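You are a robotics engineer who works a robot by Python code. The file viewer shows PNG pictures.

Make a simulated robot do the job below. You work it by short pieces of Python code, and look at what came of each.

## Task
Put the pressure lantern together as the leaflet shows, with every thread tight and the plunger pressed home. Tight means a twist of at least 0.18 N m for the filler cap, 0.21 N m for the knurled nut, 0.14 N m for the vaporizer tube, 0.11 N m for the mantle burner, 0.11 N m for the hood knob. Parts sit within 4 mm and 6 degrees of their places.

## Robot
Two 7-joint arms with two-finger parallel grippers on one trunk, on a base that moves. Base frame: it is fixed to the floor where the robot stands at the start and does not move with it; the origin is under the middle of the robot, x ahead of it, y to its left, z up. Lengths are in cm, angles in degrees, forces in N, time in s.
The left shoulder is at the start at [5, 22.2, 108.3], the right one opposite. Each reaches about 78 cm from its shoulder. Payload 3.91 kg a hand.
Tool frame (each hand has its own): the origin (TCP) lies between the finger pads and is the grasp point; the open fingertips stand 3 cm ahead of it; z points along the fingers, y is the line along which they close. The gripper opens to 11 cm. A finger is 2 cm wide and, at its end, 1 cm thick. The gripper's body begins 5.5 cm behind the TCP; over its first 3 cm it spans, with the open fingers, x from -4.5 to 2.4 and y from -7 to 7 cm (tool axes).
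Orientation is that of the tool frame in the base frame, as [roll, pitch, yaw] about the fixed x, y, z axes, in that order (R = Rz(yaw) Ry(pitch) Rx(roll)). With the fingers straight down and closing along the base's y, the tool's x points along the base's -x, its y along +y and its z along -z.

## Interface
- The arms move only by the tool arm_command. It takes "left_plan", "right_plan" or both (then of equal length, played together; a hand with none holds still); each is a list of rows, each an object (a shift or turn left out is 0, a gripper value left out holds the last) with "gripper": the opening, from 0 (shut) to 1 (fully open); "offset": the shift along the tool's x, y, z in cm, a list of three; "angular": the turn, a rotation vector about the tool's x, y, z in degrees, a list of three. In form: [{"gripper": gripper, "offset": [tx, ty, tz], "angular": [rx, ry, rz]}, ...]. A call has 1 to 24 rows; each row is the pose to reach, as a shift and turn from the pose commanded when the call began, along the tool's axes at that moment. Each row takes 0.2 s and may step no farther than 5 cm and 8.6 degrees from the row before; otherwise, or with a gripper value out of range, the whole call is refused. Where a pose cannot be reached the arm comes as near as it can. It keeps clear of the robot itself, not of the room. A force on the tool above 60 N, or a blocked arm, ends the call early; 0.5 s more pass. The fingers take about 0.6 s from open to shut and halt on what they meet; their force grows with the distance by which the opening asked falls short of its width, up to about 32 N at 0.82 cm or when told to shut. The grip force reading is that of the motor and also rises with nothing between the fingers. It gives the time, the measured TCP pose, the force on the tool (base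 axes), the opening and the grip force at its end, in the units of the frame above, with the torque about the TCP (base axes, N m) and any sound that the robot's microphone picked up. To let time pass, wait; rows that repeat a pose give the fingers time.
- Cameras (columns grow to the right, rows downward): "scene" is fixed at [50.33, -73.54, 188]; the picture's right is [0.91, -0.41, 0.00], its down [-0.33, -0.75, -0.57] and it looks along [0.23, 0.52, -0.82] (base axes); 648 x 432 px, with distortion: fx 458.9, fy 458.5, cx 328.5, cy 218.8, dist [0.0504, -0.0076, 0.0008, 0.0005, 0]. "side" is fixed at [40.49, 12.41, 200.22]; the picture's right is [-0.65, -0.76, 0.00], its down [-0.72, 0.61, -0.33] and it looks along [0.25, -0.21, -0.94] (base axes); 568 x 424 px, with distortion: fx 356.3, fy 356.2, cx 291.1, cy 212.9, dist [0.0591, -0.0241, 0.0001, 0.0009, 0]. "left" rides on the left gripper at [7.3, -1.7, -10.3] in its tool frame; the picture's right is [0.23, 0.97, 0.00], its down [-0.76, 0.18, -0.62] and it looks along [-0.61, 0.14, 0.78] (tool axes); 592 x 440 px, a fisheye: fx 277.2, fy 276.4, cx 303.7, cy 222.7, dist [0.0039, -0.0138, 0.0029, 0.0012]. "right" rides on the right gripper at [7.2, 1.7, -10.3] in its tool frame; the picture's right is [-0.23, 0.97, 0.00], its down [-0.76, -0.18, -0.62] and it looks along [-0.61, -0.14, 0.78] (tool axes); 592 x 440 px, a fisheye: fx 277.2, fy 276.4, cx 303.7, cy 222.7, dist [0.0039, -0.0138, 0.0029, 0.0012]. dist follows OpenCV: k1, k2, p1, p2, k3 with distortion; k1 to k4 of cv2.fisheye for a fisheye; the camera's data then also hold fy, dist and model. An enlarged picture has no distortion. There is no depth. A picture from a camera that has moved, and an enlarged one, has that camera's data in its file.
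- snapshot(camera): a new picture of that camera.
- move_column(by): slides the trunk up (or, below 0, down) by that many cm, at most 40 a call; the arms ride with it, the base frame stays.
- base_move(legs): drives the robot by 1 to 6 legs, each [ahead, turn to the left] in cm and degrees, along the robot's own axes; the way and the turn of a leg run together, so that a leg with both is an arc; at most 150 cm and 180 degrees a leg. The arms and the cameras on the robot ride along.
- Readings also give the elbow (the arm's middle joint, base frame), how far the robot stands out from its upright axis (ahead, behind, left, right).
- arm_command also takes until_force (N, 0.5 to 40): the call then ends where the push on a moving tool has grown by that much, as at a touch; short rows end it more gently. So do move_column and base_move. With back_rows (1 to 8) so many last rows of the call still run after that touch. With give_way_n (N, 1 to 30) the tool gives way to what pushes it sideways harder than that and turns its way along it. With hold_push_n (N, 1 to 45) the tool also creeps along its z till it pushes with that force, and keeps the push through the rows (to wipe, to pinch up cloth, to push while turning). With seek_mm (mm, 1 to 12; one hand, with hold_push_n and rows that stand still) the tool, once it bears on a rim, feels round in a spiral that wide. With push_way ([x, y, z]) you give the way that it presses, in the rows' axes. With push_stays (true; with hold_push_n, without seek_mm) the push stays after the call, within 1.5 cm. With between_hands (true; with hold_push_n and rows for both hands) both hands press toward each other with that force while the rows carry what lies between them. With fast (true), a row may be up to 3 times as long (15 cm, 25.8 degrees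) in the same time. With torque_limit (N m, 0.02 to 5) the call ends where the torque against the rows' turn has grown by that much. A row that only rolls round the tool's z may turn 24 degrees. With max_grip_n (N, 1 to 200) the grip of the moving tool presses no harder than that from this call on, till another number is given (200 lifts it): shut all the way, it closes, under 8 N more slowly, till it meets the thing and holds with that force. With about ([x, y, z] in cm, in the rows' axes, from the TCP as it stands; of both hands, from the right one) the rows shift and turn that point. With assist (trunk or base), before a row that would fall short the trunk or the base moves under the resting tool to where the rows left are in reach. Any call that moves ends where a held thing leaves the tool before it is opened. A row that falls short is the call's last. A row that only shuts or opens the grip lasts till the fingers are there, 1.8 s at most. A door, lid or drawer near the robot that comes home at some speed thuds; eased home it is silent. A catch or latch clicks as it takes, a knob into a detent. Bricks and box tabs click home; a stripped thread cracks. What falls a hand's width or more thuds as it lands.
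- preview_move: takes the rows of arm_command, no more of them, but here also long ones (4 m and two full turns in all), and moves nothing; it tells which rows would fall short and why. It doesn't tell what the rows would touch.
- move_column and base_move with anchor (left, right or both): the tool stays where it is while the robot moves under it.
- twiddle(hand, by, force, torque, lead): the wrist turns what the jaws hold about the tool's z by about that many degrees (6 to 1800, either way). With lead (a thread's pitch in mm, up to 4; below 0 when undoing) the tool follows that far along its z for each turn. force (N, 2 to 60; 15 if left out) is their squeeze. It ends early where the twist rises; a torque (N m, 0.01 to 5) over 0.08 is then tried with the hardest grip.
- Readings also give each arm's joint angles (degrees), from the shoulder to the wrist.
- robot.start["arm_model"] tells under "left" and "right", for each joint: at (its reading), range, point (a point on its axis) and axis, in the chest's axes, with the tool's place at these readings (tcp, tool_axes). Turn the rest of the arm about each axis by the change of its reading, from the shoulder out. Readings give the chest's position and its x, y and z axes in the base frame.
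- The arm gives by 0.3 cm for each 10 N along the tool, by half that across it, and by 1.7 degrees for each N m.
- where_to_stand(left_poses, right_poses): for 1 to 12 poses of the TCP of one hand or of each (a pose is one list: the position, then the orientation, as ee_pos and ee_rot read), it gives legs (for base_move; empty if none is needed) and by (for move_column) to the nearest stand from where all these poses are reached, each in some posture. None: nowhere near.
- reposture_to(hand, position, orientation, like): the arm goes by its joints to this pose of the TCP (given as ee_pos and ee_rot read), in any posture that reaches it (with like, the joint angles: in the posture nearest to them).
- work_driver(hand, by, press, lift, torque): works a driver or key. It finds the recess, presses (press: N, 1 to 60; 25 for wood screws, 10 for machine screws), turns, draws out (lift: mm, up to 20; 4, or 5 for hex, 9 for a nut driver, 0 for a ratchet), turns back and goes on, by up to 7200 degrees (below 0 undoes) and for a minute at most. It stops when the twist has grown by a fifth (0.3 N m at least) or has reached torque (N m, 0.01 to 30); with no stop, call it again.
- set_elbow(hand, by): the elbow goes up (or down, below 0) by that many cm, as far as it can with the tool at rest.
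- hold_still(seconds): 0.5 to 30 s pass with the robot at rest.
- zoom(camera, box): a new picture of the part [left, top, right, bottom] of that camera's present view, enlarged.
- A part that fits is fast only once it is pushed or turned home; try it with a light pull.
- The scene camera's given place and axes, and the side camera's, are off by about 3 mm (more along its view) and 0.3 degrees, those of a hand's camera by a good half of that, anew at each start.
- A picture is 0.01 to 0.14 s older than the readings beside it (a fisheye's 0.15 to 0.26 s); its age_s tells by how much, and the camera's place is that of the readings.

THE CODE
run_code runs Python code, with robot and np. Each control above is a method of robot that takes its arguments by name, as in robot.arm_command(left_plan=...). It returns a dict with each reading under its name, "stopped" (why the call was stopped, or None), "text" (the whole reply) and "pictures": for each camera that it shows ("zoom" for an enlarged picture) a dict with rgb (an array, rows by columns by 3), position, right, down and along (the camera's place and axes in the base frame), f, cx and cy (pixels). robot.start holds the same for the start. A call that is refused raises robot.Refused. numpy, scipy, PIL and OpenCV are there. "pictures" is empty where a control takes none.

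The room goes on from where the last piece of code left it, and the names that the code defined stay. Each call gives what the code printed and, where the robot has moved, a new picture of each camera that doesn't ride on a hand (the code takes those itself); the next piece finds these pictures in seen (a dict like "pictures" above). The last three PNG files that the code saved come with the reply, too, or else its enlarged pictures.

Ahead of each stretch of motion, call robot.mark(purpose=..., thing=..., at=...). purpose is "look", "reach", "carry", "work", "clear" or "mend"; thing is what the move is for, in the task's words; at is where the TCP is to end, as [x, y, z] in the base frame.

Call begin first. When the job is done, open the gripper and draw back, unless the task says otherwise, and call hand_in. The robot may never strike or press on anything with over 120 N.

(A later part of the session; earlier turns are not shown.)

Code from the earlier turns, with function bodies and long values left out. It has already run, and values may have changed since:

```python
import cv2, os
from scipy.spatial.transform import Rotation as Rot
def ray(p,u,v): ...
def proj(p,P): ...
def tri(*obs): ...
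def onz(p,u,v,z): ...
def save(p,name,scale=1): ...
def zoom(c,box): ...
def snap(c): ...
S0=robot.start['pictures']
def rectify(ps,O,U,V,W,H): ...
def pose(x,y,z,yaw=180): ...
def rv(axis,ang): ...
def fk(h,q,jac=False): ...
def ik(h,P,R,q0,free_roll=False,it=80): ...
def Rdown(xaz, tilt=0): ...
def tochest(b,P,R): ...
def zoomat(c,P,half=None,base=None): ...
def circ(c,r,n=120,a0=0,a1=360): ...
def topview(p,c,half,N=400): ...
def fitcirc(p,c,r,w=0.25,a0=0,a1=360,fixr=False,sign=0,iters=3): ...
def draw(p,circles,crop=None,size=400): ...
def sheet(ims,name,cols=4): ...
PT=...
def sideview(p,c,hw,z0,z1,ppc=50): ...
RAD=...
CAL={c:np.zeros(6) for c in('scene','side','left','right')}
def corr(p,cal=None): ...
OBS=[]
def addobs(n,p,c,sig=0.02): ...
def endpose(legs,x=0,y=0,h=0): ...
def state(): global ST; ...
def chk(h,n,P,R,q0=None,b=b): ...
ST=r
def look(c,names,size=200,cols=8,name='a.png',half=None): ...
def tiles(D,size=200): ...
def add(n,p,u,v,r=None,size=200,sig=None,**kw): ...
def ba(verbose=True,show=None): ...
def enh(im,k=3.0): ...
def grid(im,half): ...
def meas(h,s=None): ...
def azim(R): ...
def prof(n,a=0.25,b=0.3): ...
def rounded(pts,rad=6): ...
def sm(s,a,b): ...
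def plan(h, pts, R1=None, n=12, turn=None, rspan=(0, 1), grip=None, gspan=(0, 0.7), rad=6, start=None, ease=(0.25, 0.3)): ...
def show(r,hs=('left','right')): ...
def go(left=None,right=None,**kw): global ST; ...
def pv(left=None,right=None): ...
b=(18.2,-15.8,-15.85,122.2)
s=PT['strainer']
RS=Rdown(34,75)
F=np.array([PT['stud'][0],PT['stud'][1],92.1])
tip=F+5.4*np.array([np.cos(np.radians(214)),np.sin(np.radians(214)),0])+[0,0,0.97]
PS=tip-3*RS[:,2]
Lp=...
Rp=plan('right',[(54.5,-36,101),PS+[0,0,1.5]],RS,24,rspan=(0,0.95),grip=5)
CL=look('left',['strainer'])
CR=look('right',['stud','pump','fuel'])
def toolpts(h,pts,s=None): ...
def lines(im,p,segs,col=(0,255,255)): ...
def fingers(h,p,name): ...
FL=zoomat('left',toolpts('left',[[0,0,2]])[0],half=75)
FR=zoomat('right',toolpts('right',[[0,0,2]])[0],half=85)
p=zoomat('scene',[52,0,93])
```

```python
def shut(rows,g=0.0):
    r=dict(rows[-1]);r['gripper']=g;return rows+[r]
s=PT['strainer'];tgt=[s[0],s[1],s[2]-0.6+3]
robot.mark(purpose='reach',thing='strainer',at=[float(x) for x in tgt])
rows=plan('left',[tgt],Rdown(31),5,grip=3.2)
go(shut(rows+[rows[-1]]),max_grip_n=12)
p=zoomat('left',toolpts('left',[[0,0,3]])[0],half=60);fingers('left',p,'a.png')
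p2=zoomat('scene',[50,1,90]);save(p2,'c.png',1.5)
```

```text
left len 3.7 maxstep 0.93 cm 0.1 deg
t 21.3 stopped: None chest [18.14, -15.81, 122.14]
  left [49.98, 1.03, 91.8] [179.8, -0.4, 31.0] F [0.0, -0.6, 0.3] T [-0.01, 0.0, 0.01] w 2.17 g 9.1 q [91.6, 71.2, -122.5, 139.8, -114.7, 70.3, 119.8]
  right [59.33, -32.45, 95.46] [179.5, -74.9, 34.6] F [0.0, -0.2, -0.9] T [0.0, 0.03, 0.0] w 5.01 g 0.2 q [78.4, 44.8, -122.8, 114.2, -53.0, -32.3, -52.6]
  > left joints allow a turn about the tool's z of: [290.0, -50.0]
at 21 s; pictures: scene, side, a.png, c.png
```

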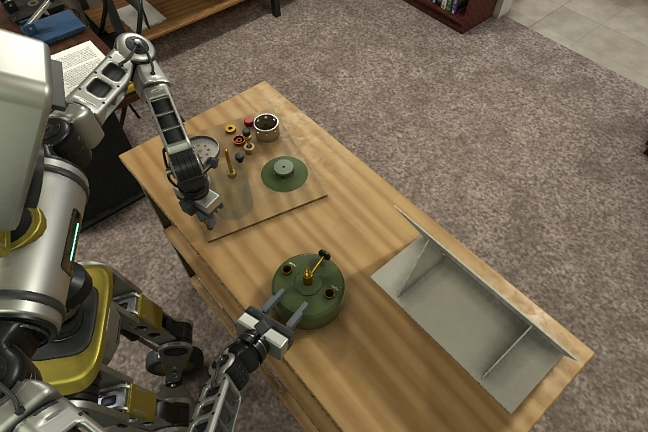

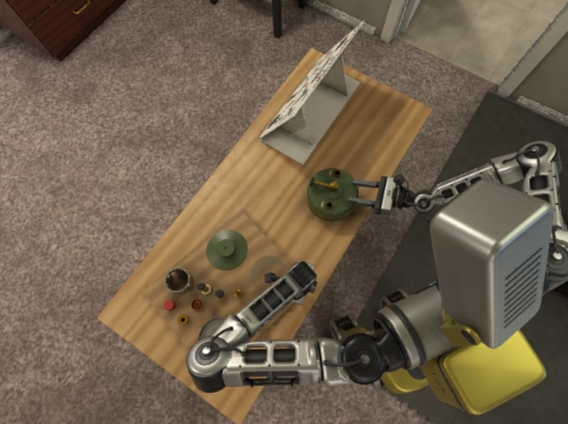

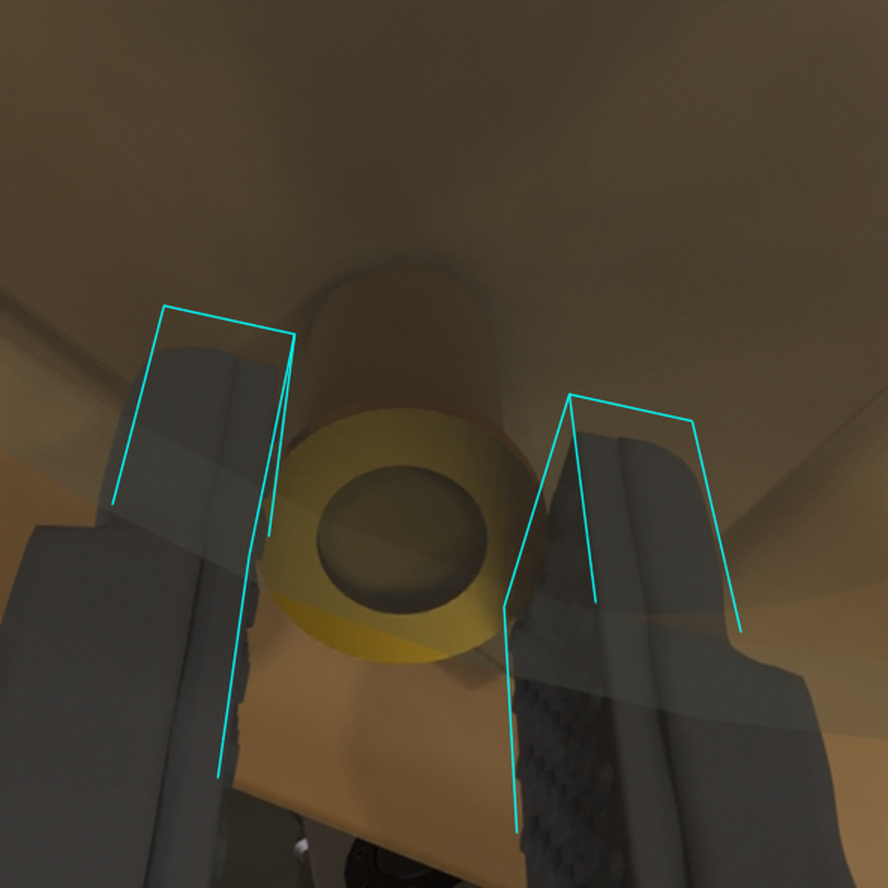

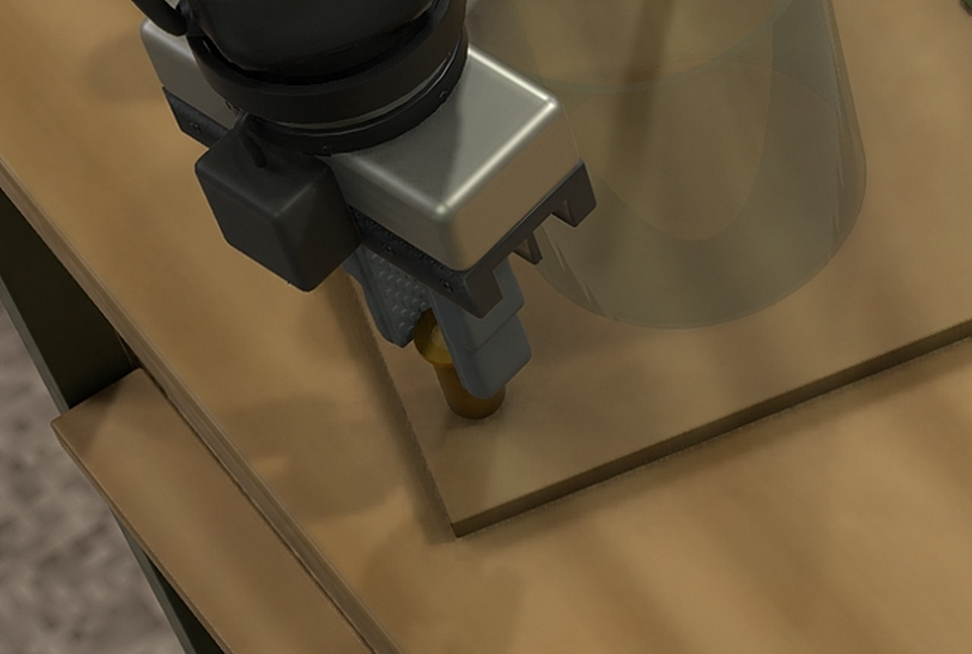

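```python
def mount(h,pic,s):
    P,R=meas(h,s);B=np.stack([pic['right'],pic['down'],pic['along']],1)
    return R.T@(pic['position']-P),R.T@B
for h in('left','right'):
    print(h,mount(h,S0[h],robot.start))
print(mount('left',p['base']|{},ST))
print(mount('left',FL['base'],{'left_ee_pos':[50.12,1.1,95.63],'left_ee_rot':[180,0.3,30.9]}))
for i in range(3):
    q=snap('left');print(q['position'],q['along'],q['age_s'])
print(p['base'])
```

```text
left (array([  7.24      ,  -1.59832354, -10.49722639]), array([[ 2.28100000e-01, -7.60700000e-01, -6.07700000e-01],
       [ 9.73702880e-01,  1.78711165e-01,  1.41764109e-01],
       [ 8.00569962e-04, -6.24012860e-01,  7.81453765e-01]]))
right (array([  7.23300841,   1.71737864, -10.3       ]), array([[-2.25099879e-01, -7.63008285e-01, -6.05845867e-01],
       [ 9.74294357e-01, -1.75968568e-01, -1.40342814e-01],
       [ 5.00000000e-04, -6.21900000e-01,  7.83100000e-01]]))
(array([  7.06277571,  -1.77186221, -10.44719596]), array([[ 2.28824446e-01, -7.60895824e-01, -6.07211737e-01],
       [ 9.73489695e-01,  1.79126639e-01,  1.42493973e-01],
       [ 3.95525440e-04, -6.23705757e-01,  7.81682093e-01]]))
(array([  7.16777124,  -1.7847623 , -10.28767121]), array([[ 2.25113474e-01, -7.61908806e-01, -6.07201637e-01],
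       [ 9.74290816e-01,  1.75755695e-01,  1.40640300e-01],
       [-4.78692567e-04, -6.23319217e-01,  7.81990005e-01]]))
[ 55.04   6.18 102.29] [-0.441  -0.4344 -0.7854] 0.238
[ 55.04   6.18 102.29] [-0.441  -0.4344 -0.7854] 0.238
[ 55.04   6.18 102.29] [-0.441  -0.4344 -0.7854] 0.238
{'position': array([ 55.04,   6.18, 102.29]), 'right': array([ 0.6975, -0.7166,  0.0046]), 'down': array([-0.5648, -0.5458,  0.619 ]), 'along': array([-0.441 , -0.4344, -0.7854])}
at 21 s; pictures: none, as the robot has not moved
```

```python
def orth(B):
    u,_,vt=np.linalg.svd(B);return u@vt
MNT={'left':(np.array([7.22,-1.7,-10.33]),orth(np.array([[0.2268,0.9739,0],[-0.7615,0.1773,-0.6234],[-0.6071,0.1414,0.7819]]).T)),
     'right':(np.array([7.22,1.7,-10.33]),orth(np.array([[-0.2268,0.9739,0],[-0.7615,-0.1773,-0.6234],[-0.6071,-0.1414,0.7819]]).T))}
TC={h:CAL[h].copy() for h in MNT}
def axes(p): return np.stack([p['right'],p['down'],p['along']],1)
def toolpic(p,d=None):
    h=p['cam'];t,B=MNT[h];d=TC[h] if d is None else d
    A=B@Rot.from_rotvec(np.radians(d[3:])).as_matrix()@orth(axes(p.get('base',p))).T@orth(axes(p))
    q=dict(p);q['position']=t+B@d[:3];q['right'],q['down'],q['along']=A.T;return q
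def picpose(p):
    b_=p.get('base',p);t,B=MNT[p['cam']];R=orth(axes(b_))@B.T;return b_['position']-R@t,R
def tz(h,pt,half=50):
    bl=snap(h);bl['cam']=h;u,v=proj(toolpic(bl),pt)[0];H,W=bl['rgb'].shape[:2]
    p=zoom(h,[round(x) for x in [max(0,u-half),max(0,v-half),min(W,u+half),min(H,v+half)]]);p['cam']=h
    p['base']={k:bl[k] for k in('position','right','down','along')};p['w']=ST[h+'_gripper_width'];return p
def fingers(p,w=None,circles=()):
    w=(w or p['w'])/2;im=np.ascontiguousarray(p['rgb']).copy();q=toolpic(p)
    for sgn in(1,-1):
        c=np.array([[1,sgn*w,0],[1,sgn*w,3],[-1,sgn*w,3],[-1,sgn*w,0],[1,sgn*(w+1),3],[1,sgn*(w+1),0]])
        lines(im,q,[(c[0],c[1]),(c[1],c[2]),(c[2],c[3]),(c[1],c[4]),(c[4],c[5])])
    for c,r in circles:
        for x in proj(q,circ(c,r,60)): cv2.circle(im,(int(x[0]*16),int(x[1]*16)),12,(255,0,255),-1,cv2.LINE_AA,4)
    return im
def fitcirc3(p,c,r,w=0.15,a0=0,a1=360,sign=0):
    # circle of known radius: slide along the line of sight until the radius fits
    c=np.array(c,float)
    for k in range(3):
        c,r2,e=fitcirc(p,c,r,w=w if k==0 else 0.07,a0=a0,a1=a1,sign=sign)
        c=p['position']+(c-p['position'])*r/r2
    return c,e
q=toolpic(p)
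c0=onz(q,402/1.5,539/1.5,2.3);print(c0)
c,r_,e=fitcirc(q,c0,0.68,w=0.12);print(c,r_,e)
c1,r1,e=fitcirc(toolpic(CL['strainer']),onz(toolpic(CL['strainer']),296,296,6.1),0.68,w=0.3);print(c1,r1,e)
save(fingers(p,2.17,[(c,r_),(c,1.135)]),'a.png',1.5);save(fingers(FL,3.8),'b.png',1.5)
```

```text
[0.07 0.07 2.3 ]
[0.04943763 0.07366598 2.3       ] 0.6588996528026425 0.002614285592031724
[0.17430685 0.11979213 6.1       ] 0.857622369329046 0.02036679055093671
at 21 s; pictures: a.png, b.png
```

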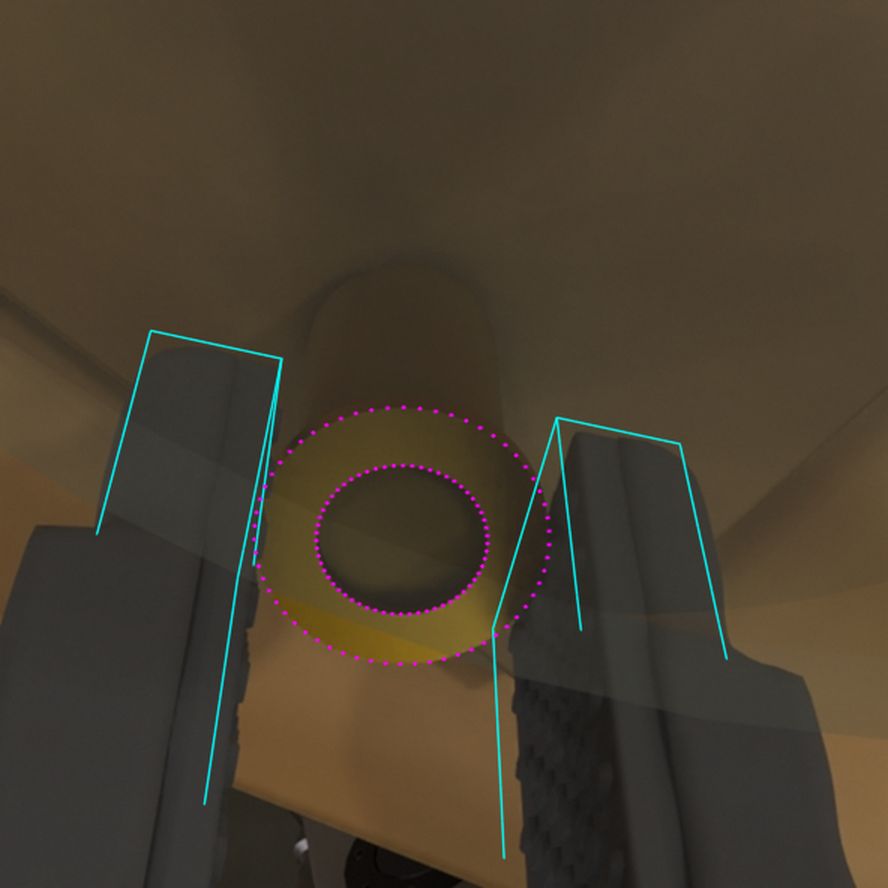

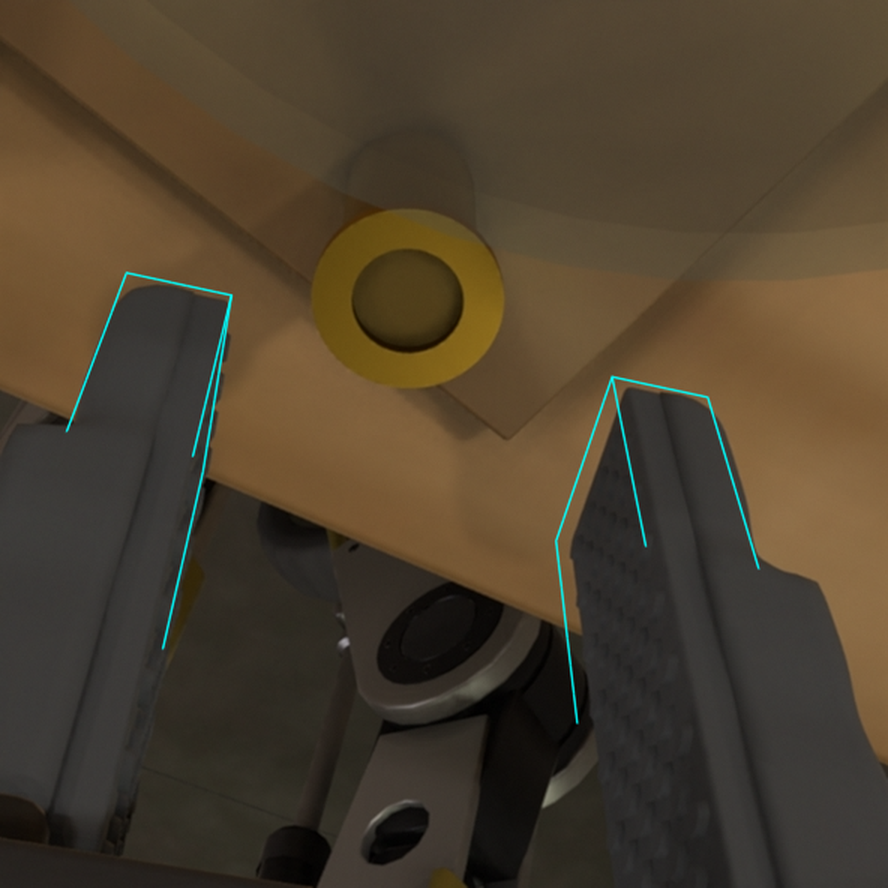

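```python
TC['left'][0]-=0.077;TC['left'][1]-=0.04
f=PT['fuel'];P0,_=meas('left');tgt=[f[0]-0.07,f[1]-0.04,f[2]+0.9+5.85]
robot.mark(purpose='carry',thing='strainer',at=[float(f[0]),float(f[1]),96.8])
rows=plan('left',[P0+[0,0,3.5],(52,-7,102),(62,-21,109),(tgt[0],tgt[1],108.5),tgt],Rdown(31),20,rad=5)
for P,R in plan.poses: print(P.round(1),end='')
pv(rows)
go(rows)
save(snap('right'),'r.png',1.5)
p=tz('left',[0,0,5],55);save(fingers(p),'a.png',1.5)
```

```text
left len 51.9 maxstep 3.27 cm 0.0 deg
[50.   1.  92.3][50.   0.9 93.7][50.3 -0.1 95.7][50.7 -2.  97.8][51.4 -4.4 99.8][ 52.4  -6.9 101.6][ 53.8  -9.4 103.2][ 55.5 -11.9 104.4][ 57.2 -14.3 105.7][ 59.  -16.8 106.9][ 60.8 -19.3 108. ][ 62.6 -22.  108.6][ 64.4 -24.7 108.8][ 66.1 -27.5 108.7][ 67.9 -30.1 108.3][ 69.1 -32.  106.5][ 69.4 -32.5 104. ][ 69.4 -32.5 102.1][ 69.4 -32.5 100.9][ 69.4 -32.5 100.5]every row is in reach
t 23.3 stopped: stopped in row 8 (left hand): the held thing left the tool; the commanded pose is now the measured one chest [18.12, -15.72, 121.89]
  left [52.73, -7.4, 101.95] [179.9, -0.5, 31.1] F [0.1, -0.2, -0.3] T [-0.01, -0.01, 0.03] w 0.01 g 25.1 q [103.7, 53.2, -107.2, 134.3, -88.7, 80.2, 126.8]
  right [59.32, -32.42, 95.48] [179.4, -74.9, 34.6] F [-0.1, -0.2, 0.6] T [-0.01, 0.01, -0.03] w 5.01 g 0.0 q [78.7, 44.9, -122.8, 114.5, -52.6, -32.3, -52.9]
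  > left joints allow a turn about the tool's z of: [300.0, -40.0]
  > stopped in row 8 (left hand): the held thing left the tool; the commanded pose is now the measured one
at 23 s; pictures: scene, side, r.png, a.png
```

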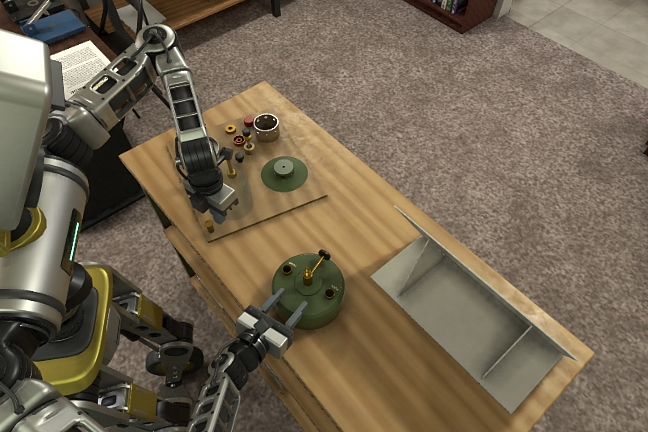

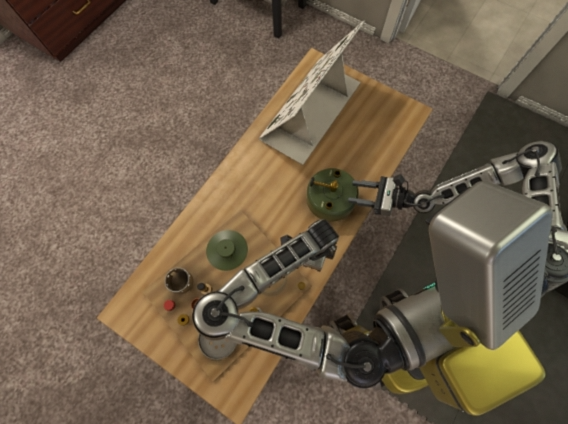

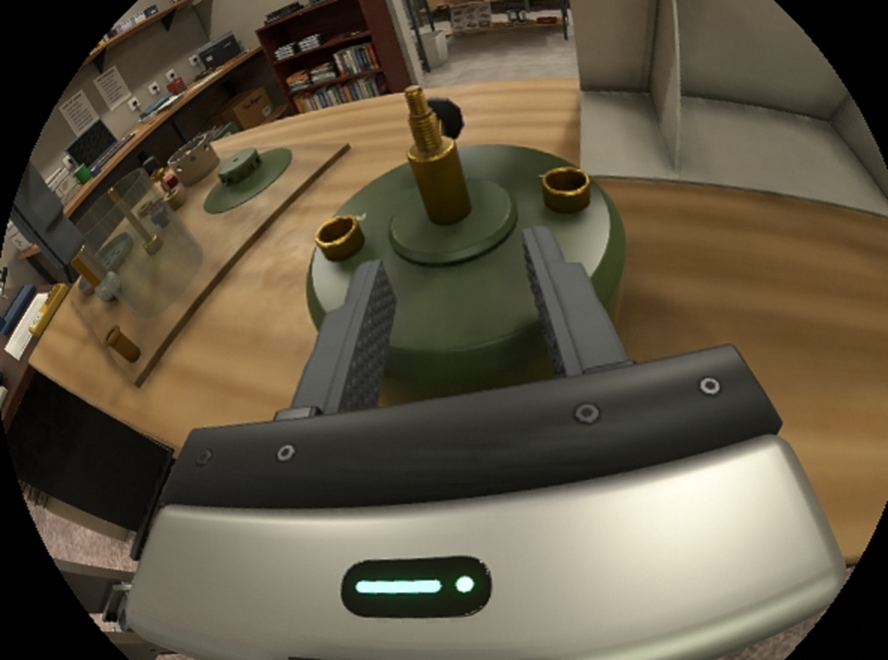

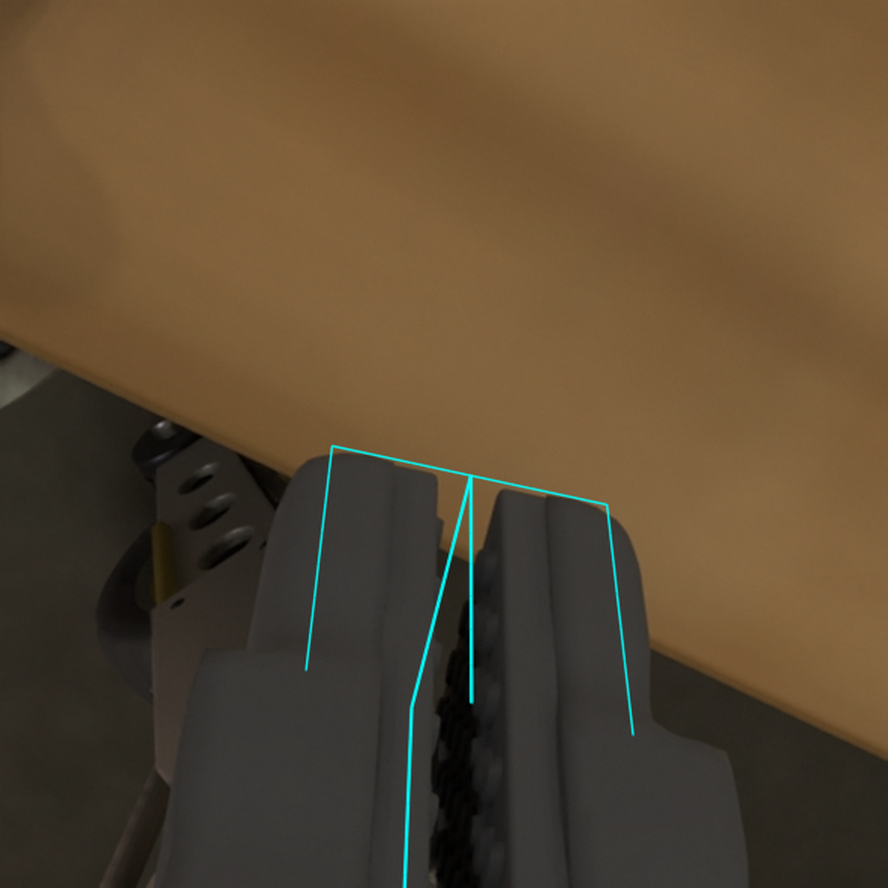

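```python
print(ST['text'])
p=tz('left',[0,0,3],55);save(fingers(p),'a.png',1.2)
ps=zoomat('scene',[50,1,88]);pr=look('right',['strainer'])['strainer'];pd=zoomat('side',[50,1,88])
sheet(tiles({('strainer',0):ps,('strainer',1):pr,('strainer',2):pd},300)+[cv2.resize(pr['rgb'],(300,300))],'b.png',4)
save(ps,'c.png',1.5)
```

```text
time: 23.3
left_ee_pos: [52.73, -7.4, 101.95]
left_ee_rot: [179.9, -0.5, 31.1]
left_wrist_force: [0.1, -0.2, -0.3]
left_ft_torque: [-0.01, -0.01, 0.03]
left_gripper_width: 0.01
left_grip_force: 25.1
left_joint angles: [103.7, 53.2, -107.2, 134.3, -88.7, 80.2, 126.8]
left_elbow: [53.22, 20.72, 126.0]
right_ee_pos: [59.32, -32.42, 95.48]
right_ee_rot: [179.4, -74.9, 34.6]
right_wrist_force: [-0.1, -0.2, 0.6]
right_ft_torque: [-0.01, 0.01, -0.03]
right_gripper_width: 5.01
right_grip_force: 0.0
right_joint angles: [78.7, 44.9, -122.8, 114.5, -52.6, -32.3, -52.9]
right_elbow: [32.24, -63.27, 116.75]
left joints allow a turn about the tool's z of: [300.0, -40.0]
trunk travel left (down, up): [-46.1, 2.1]
robot x, y, heading: [18.0, -15.75, -15.7]
stands out: [49.0, 29.3, 51.4, 49.1]
chest position: [18.12, -15.72, 121.89]
chest axes: [[0.962, -0.273, 0.0], [0.273, 0.962, 0.0], [0.0, 0.0, 1.0]]
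stops so far: 1
stopped in row 8 (left hand): the held thing left the tool; the commanded pose is now the measured one
at 23 s; pictures: a.png, b.png, c.png
```

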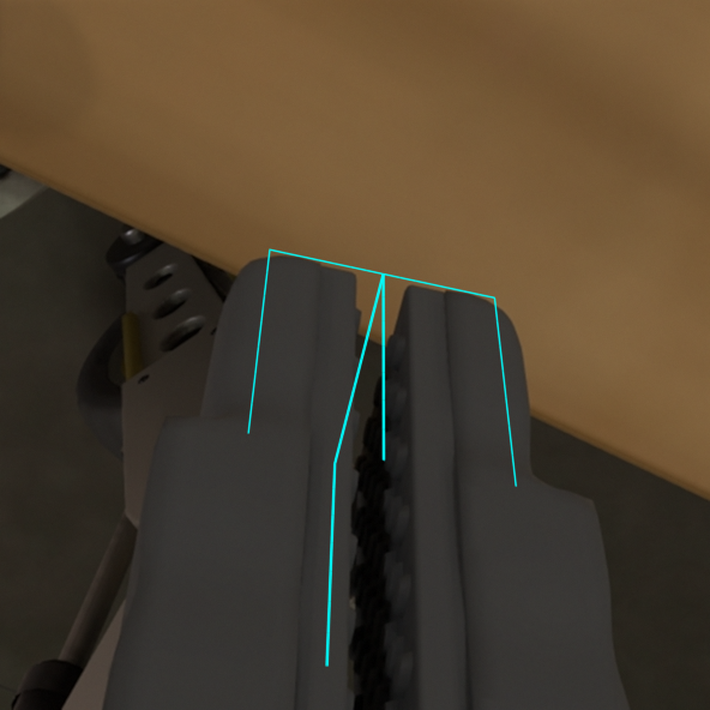

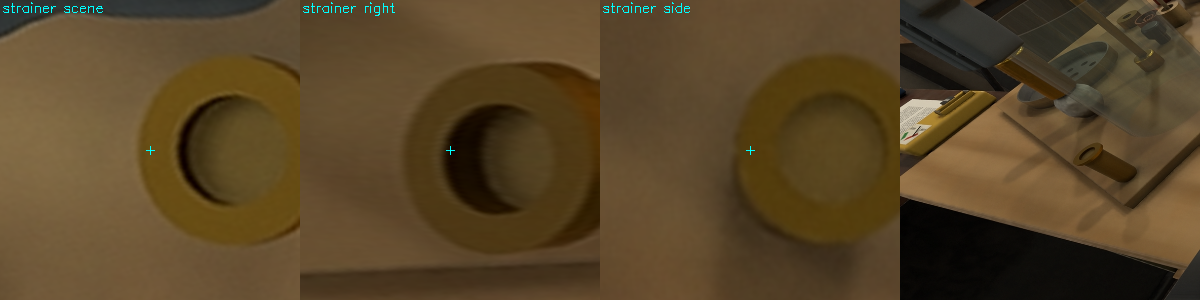

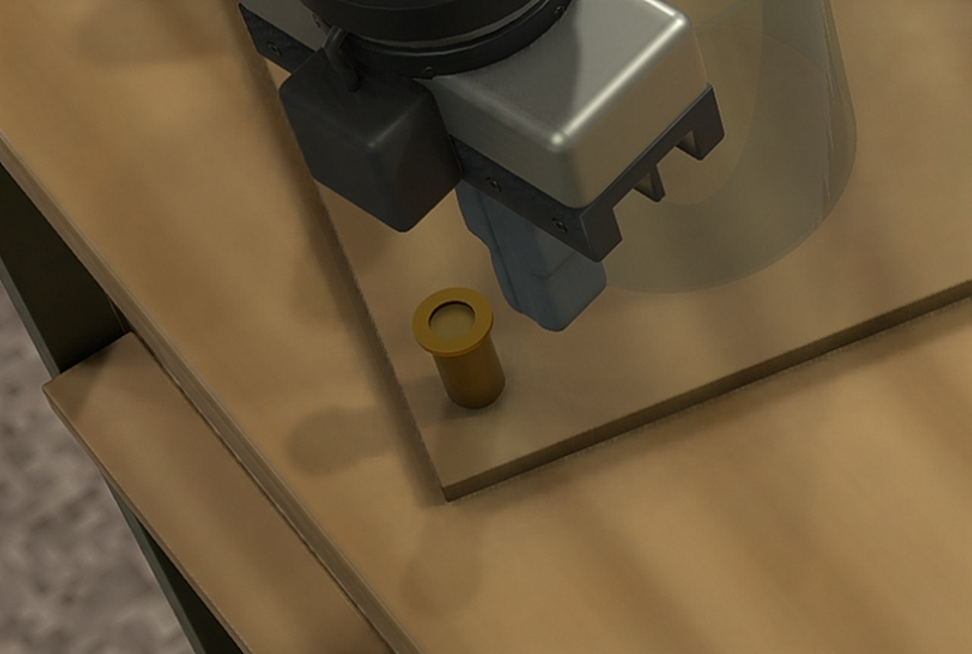

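```python
OBS[:]=[(('strainer0',)+o[1:]) if o[0]=='strainer' else o for o in OBS];PT['strainer0']=PT['strainer'].copy()
s=np.array([49.97,0.10,89.53]);tgt=[s[0],s[1],s[2]-1.45+3]
robot.mark(purpose='mend',thing='strainer',at=[float(x) for x in tgt])
rows=plan('left',[(s[0],s[1],96.5),tgt],Rdown(31),10,grip=3.8,gspan=(0,0.35),rad=3)
for P,R in plan.poses: print(P.round(1),end='')
rows=shut(rows+[rows[-1]])
go(rows,max_grip_n=24)
p=tz('left',[0,0,2.5],45);save(fingers(p),'a.png',1.2)
rows=plan('left',[meas('left')[0]+[0,0,1.0]],None,3);go(rows+[rows[-1]]*2)
p2=tz('left',[0,0,2.5],45);save(fingers(p2),'b.png',1.2)
```

```text
left len 14.6 maxstep 1.85 cm 0.1 deg
[ 52.6  -7.  101.6][ 52.2  -5.9 100.8][51.6 -4.5 99.8][51.1 -3.  98.8][50.6 -1.6 97.7][50.2 -0.5 96.3][50.   0.  94.5][50.   0.1 92.8][50.   0.1 91.5][50.   0.1 91.1]t 26.8 stopped: None chest [18.08, -15.76, 122.34]
  left [49.94, 0.2, 90.97] [-180.0, 0.4, 31.2] F [0.8, -0.2, -0.1] T [-0.04, 0.0, 0.01] w 2.15 g 22.3 q [87.9, 68.5, -120.0, 138.1, -115.0, 69.9, 121.3]
  right [59.33, -32.45, 95.46] [179.5, -74.9, 34.6] F [-0.5, -0.1, -0.4] T [0.03, -0.02, 0.0] w 5.01 g 0.0 q [78.2, 44.8, -122.7, 114.0, -53.3, -32.3, -52.5]
  > left joints allow a turn about the tool's z of: [300.0, -50.0]
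left len 1.0 maxstep 0.42 cm 0.0 deg
t 27.8 stopped: None chest [18.08, -15.76, 122.34]
  left [49.99, 0.06, 92.13] [180.0, 0.3, 31.2] F [0.1, -0.1, 0.4] T [0.01, -0.01, 0.02] w 2.15 g 22.7 q [89.1, 69.3, -119.0, 139.1, -113.2, 71.2, 120.7]
  right [59.33, -32.45, 95.46] [179.5, -74.9, 34.6] F [0.0, 0.9, -0.2] T [-0.01, -0.01, 0.01] w 5.01 g 0.1 q [78.2, 44.8, -122.7, 114.0, -53.3, -32.3, -52.5]
  > left joints allow a turn about the tool's z of: [300.0, -50.0]
at 28 s; pictures: scene, side, a.png, b.png
```

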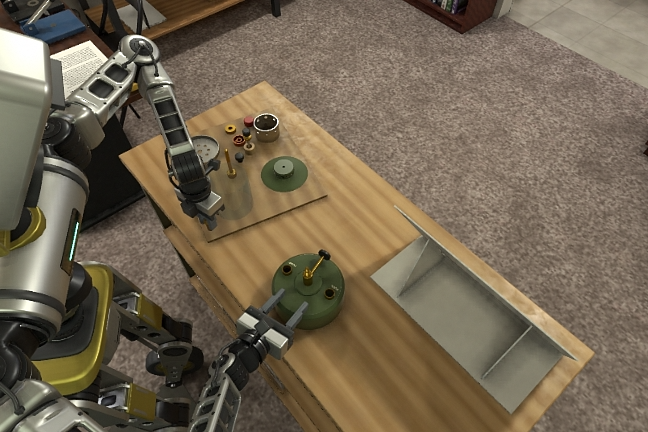

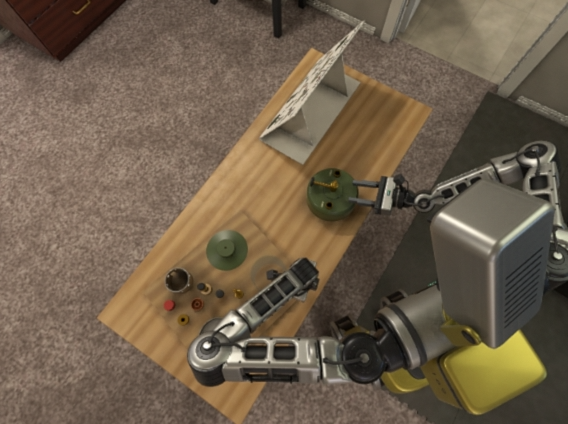

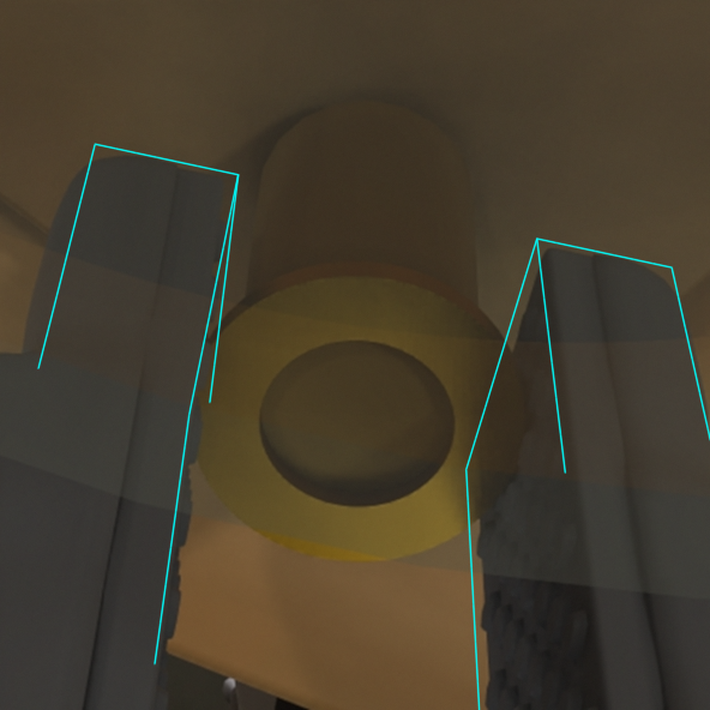

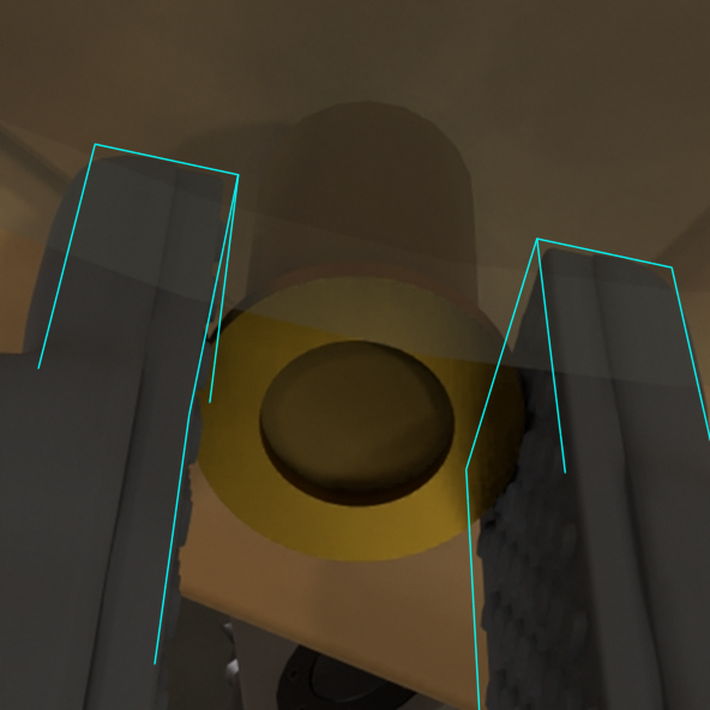

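```python
CMD={h:meas(h) for h in('left','right')}
CMD['left']=(CMD['left'][0],Rdown(31.1)@rv([0,1,0],np.radians(0.15)))
_plan=plan
def plan(h,pts,R1=None,n=12,**kw):
    kw.setdefault('start',CMD[h]);return _plan(h,pts,R1,n,**kw)
def blend(a,b_,k):
    return a[0]+k*(b_[0]-a[0]),a[1]@Rot.from_rotvec(k*Rot.from_matrix(a[1].T@b_[1]).as_rotvec()).as_matrix()
def go(left=None,right=None,hs=None,**kw):
    global ST
    a={}
    if left: a['left_plan']=left
    if right: a['right_plan']=right
    ST=robot.arm_command(**a,**kw);show(ST,hs or ('left','right'))
    for h,rows in(('left',left),('right',right)):
        if not rows: continue
        if ST['stopped'] or any(k in kw for k in('hold_push_n','give_way_n','about')):
            CMD[h]=meas(h)
        else:
            P,R=CMD[h];e=(P+R@np.array(rows[-1].get('offset',[0,0,0])),R@Rot.from_rotvec(rows[-1].get('angular',[0,0,0]),degrees=True).as_matrix())
            m=meas(h);print('  meas-cmd',h,(m[0]-e[0]).round(2),Rot.from_matrix(m[1]@e[1].T).as_rotvec(degrees=True).round(2))
            CMD[h]=blend(e,m,0.35)
    return ST
def settle(rows,k=1): return rows+[rows[-1]]*k
q=toolpic(p2);c,e=fitcirc3(q,onz(q,357/1.2,423/1.2,1.45),0.657);print('strainer in hand',c,e)
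f=PT['fuel'];P0=CMD['left'][0];tgt=[f[0]-0.05,f[1]-0.03,f[2]+0.9+4.95]
robot.mark(purpose='carry',thing='strainer',at=[float(f[0]),float(f[1]),96.9])
rows=plan('left',[P0+[0,0,2.5],(53,-7,100),(62,-20,107.5),(tgt[0],tgt[1],107.5),tgt],Rdown(31),22,rad=5)
go(settle(rows))
save(snap('right'),'r.png',1.5)
p=tz('left',[0,0,4],55);save(fingers(p),'a.png',1.5)
```

```text
strainer in hand [ 0.07468482 -0.00750496  1.5653874 ] 0.002551204710732353
left len 49.3 maxstep 2.83 cm 0.0 deg
t 32.5 stopped: None chest [18.11, -15.79, 122.24]
  left [69.46, -32.43, 99.27] [-179.9, 0.3, 31.2] F [-1.2, 0.3, -1.0] T [-0.03, 0.0, 0.01] w 2.15 g 22.5 q [91.1, -2.5, -102.1, 49.4, -80.8, 81.6, 98.1]
  right [59.33, -32.45, 95.46] [179.5, -74.9, 34.5] F [1.2, 1.3, -0.6] T [0.01, 0.0, 0.02] w 5.01 g 0.1 q [78.7, 44.6, -123.3, 114.1, -53.3, -32.6, -52.1]
  > left joints allow a turn about the tool's z of: [270.0, -70.0]
  meas-cmd left [ 0.03  0.1  -0.33] [-0.07  0.31  0.2 ]
at 33 s; pictures: scene, side, r.png, a.png
```

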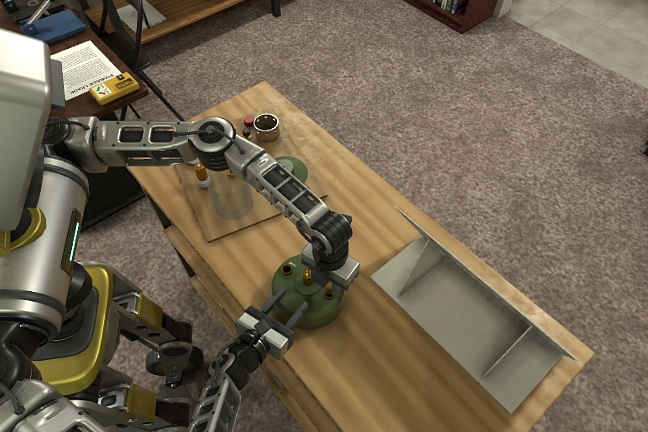

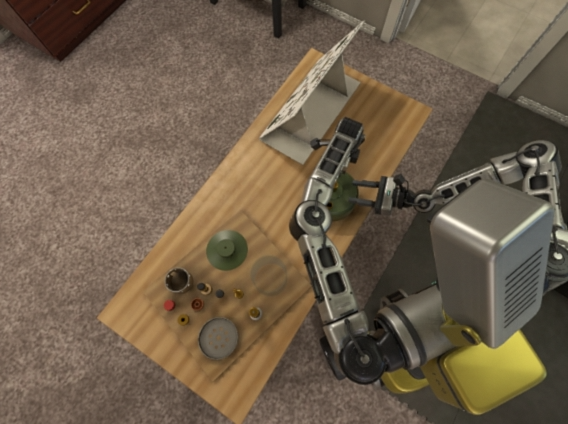

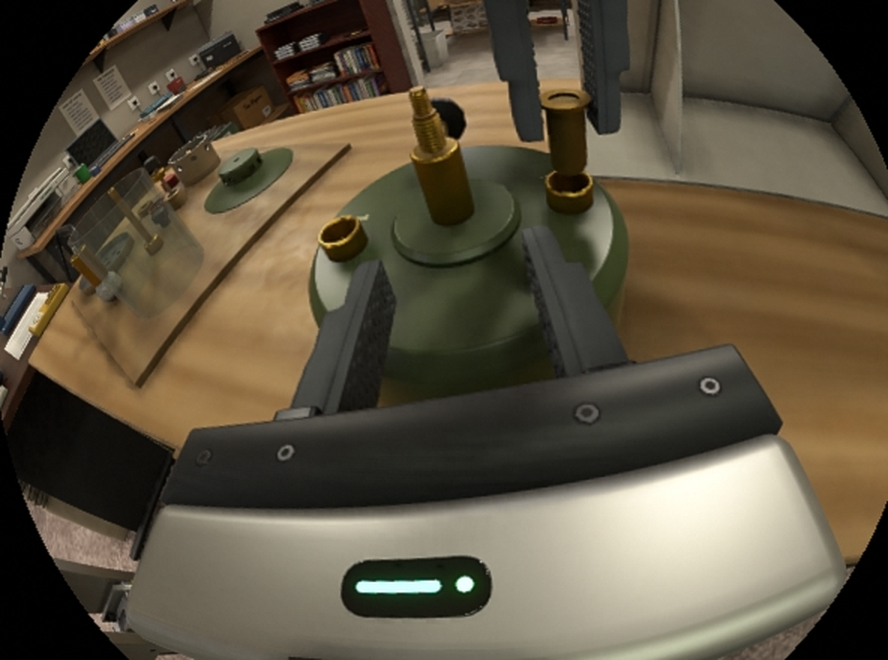

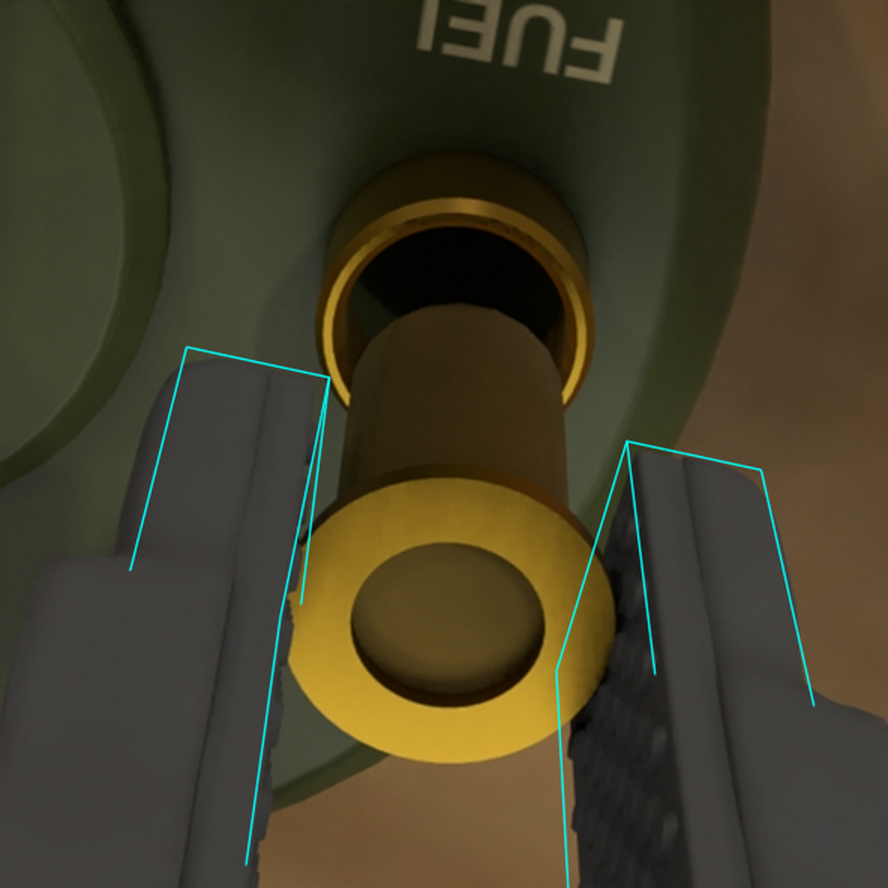

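```python
DL=look('left',['stud','pump','fuel'])
pr=zoomat('right',PT['fuel']+[0,0,1.5],half=45)
ps=zoomat('scene',PT['fuel']+[0,0,1.5])
sheet(tiles(DL),'a.png',3)
sheet([sideview(corr(x),PT['fuel'],2.5,91,99,100) for x in(pr,ps)],'b.png',2)
q=toolpic(p)
c,r_,e=fitcirc(q,[0,0,5.55],0.93,w=0.15,a0=-80,a1=80);print('neck bore',c,r_,e)
c2,r2,e=fitcirc(q,[0,0,5.0],0.83,w=0.15,a0=-70,a1=70,fixr=True);print('tube end',c2,r2,e)
save(fingers(p,None,[(c,r_),(c2,r2)]),'c.png',1.5)
```

```text
neck bore [-0.03968033 -0.05974489  5.55      ] 1.090356457177146 0.026401211922342085
tube end [0.0745477  0.03679695 5.        ] 0.83 0.006632623103727768
at 33 s; pictures: a.png, b.png, c.png
```

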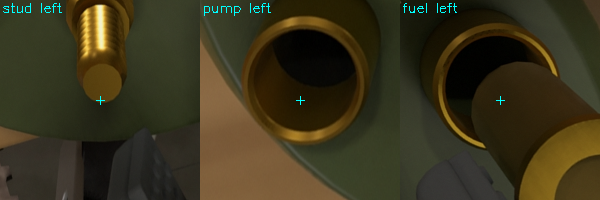

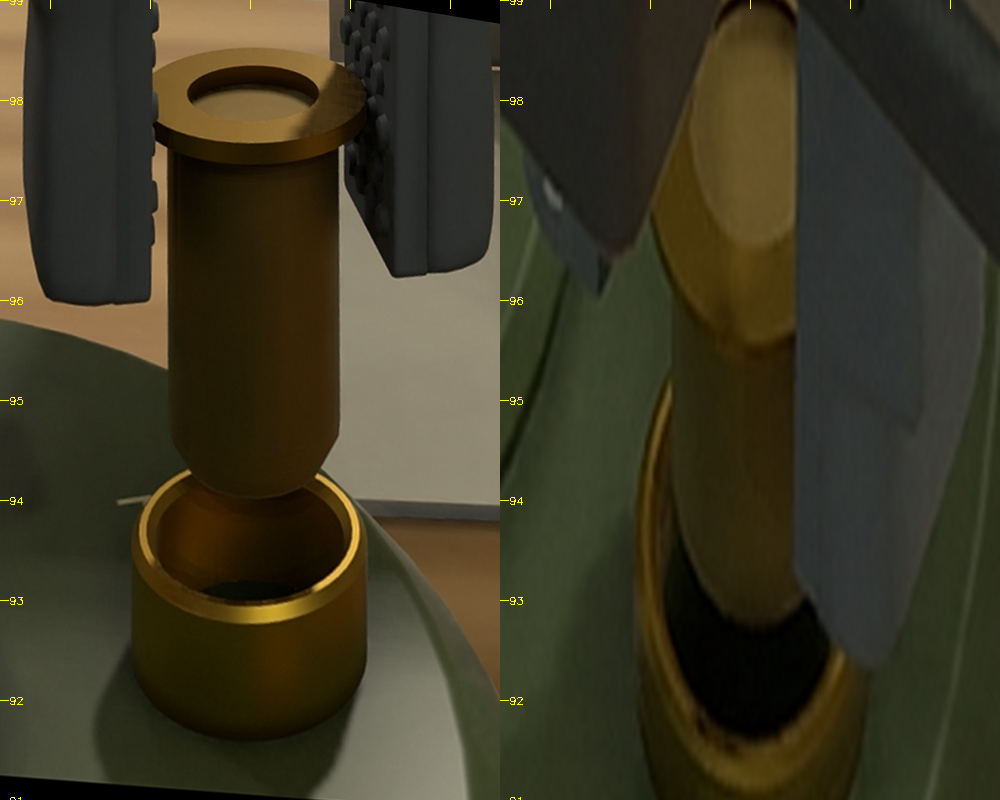

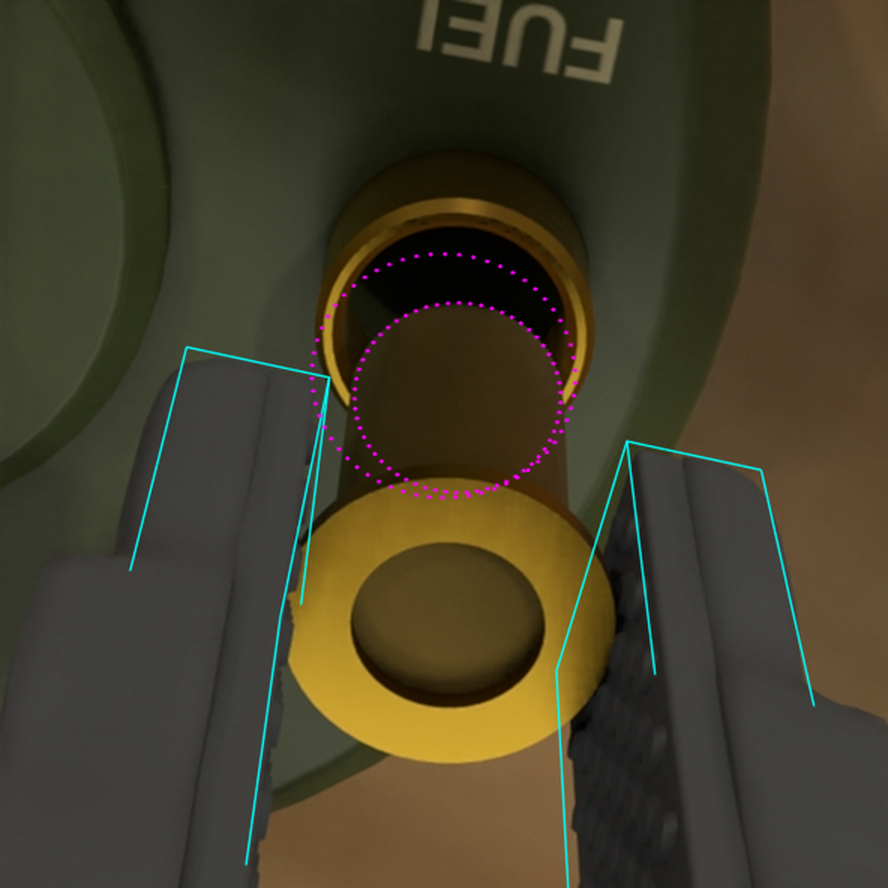

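```python
print(picpose(p)[0])
c0=onz(q,455/1.5,330/1.5,5.85);print(c0)
c,r_,e=fitcirc(q,c0,0.93,w=0.07,a0=-75,a1=100);print('neck bore',c,r_,e)
ca,ra,e=fitcirc(q,c0,1.16,w=0.05,a0=75,a1=125,fixr=True);print('neck out',ca,ra,e)
save(fingers(p,None,[(c,r_),(c-[0,0,0.12],1.06)]),'c.png',1.5)
add('stud',DL['stud'],102,79,0.3,sig=0.015);add('pump',DL['pump'],104,80,None,sig=0.015)
OBS.append(('fuel',{k:x for k,x in p.items() if k!='rgb'},proj(q,c-[0,0,0.12])[0],0.02))
PN=np.array([.08,.08,.08,.05,.05,.05])
ba(show=['stud','pump','fuel','cap','plunger'])
```

```text
[ 69.47902723 -32.56198577  99.45785001]
[ 0.28 -0.03  5.85]
neck bore [ 0.13132796 -0.02536135  5.85      ] 1.034266873019536 0.012328361948117332
neck out [ 0.18411793 -0.08416731  5.85      ] 1.16 0.003085785566715877
stud left [-0.055  0.002  0.   ] 0.292 0.0
scene [ 0.11 -0.1  -0.13 -0.16 -0.16 -0.29] +- [0.16 0.13 0.18 0.08 0.09 0.08]
side [ 0.1  -0.17  0.12  0.01 -0.02  0.02] +- [0.21 0.21 0.14 0.11 0.11 0.08]
left [ 0.28 -0.04 -0.24  0.01  0.01 -0.13] +- [0.06 0.08 0.08 0.08 0.08 0.08]
right [-0.    0.02 -0.04 -0.04  0.11 -0.05] +- [0.07 0.07 0.09 0.09 0.09 0.08]
cap [72.1  34.5  87.63] +- [0.1  0.1  0.15]
fuel [ 69.49 -32.52  93.73] +- [0.06 0.05 0.09]
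plunger [68.52 23.18 94.52] +- [0.08 0.08 0.13]
pump [ 63.04 -22.92  93.64] +- [0.05 0.05 0.09]
stud [ 66.28 -27.72  99.66] +- [0.06 0.05 0.09]
  pic [ 23.  14. 125.] [-0.08 -0.11  0.02  0.03 -0.    0.02]
  pic [ 44.  -9. 139.] [ 0.16 -0.01  0.03  0.01  0.11 -0.11]
  pic [ 47. -32. 144.] [ 0.08  0.02  0.02 -0.01  0.03 -0.04]
  pic [ 45. -13. 139.] [ 0.04  0.08 -0.02 -0.04 -0.09  0.22]
  pic [ 44. -36. 144.] [-0.11 -0.05  0.04  0.01 -0.04 -0.01]
  pic [ 55.   6. 106.] [ 0.01 -0.05 -0.01  0.01  0.    0.  ]
  pic [ 54. -38. 105.] [ 0.06  0.02 -0.   -0.    0.02 -0.03]
  pic [ 75. -27. 110.] [-0.06  0.08 -0.06 -0.01 -0.   -0.05]
at 33 s; pictures: c.png
```

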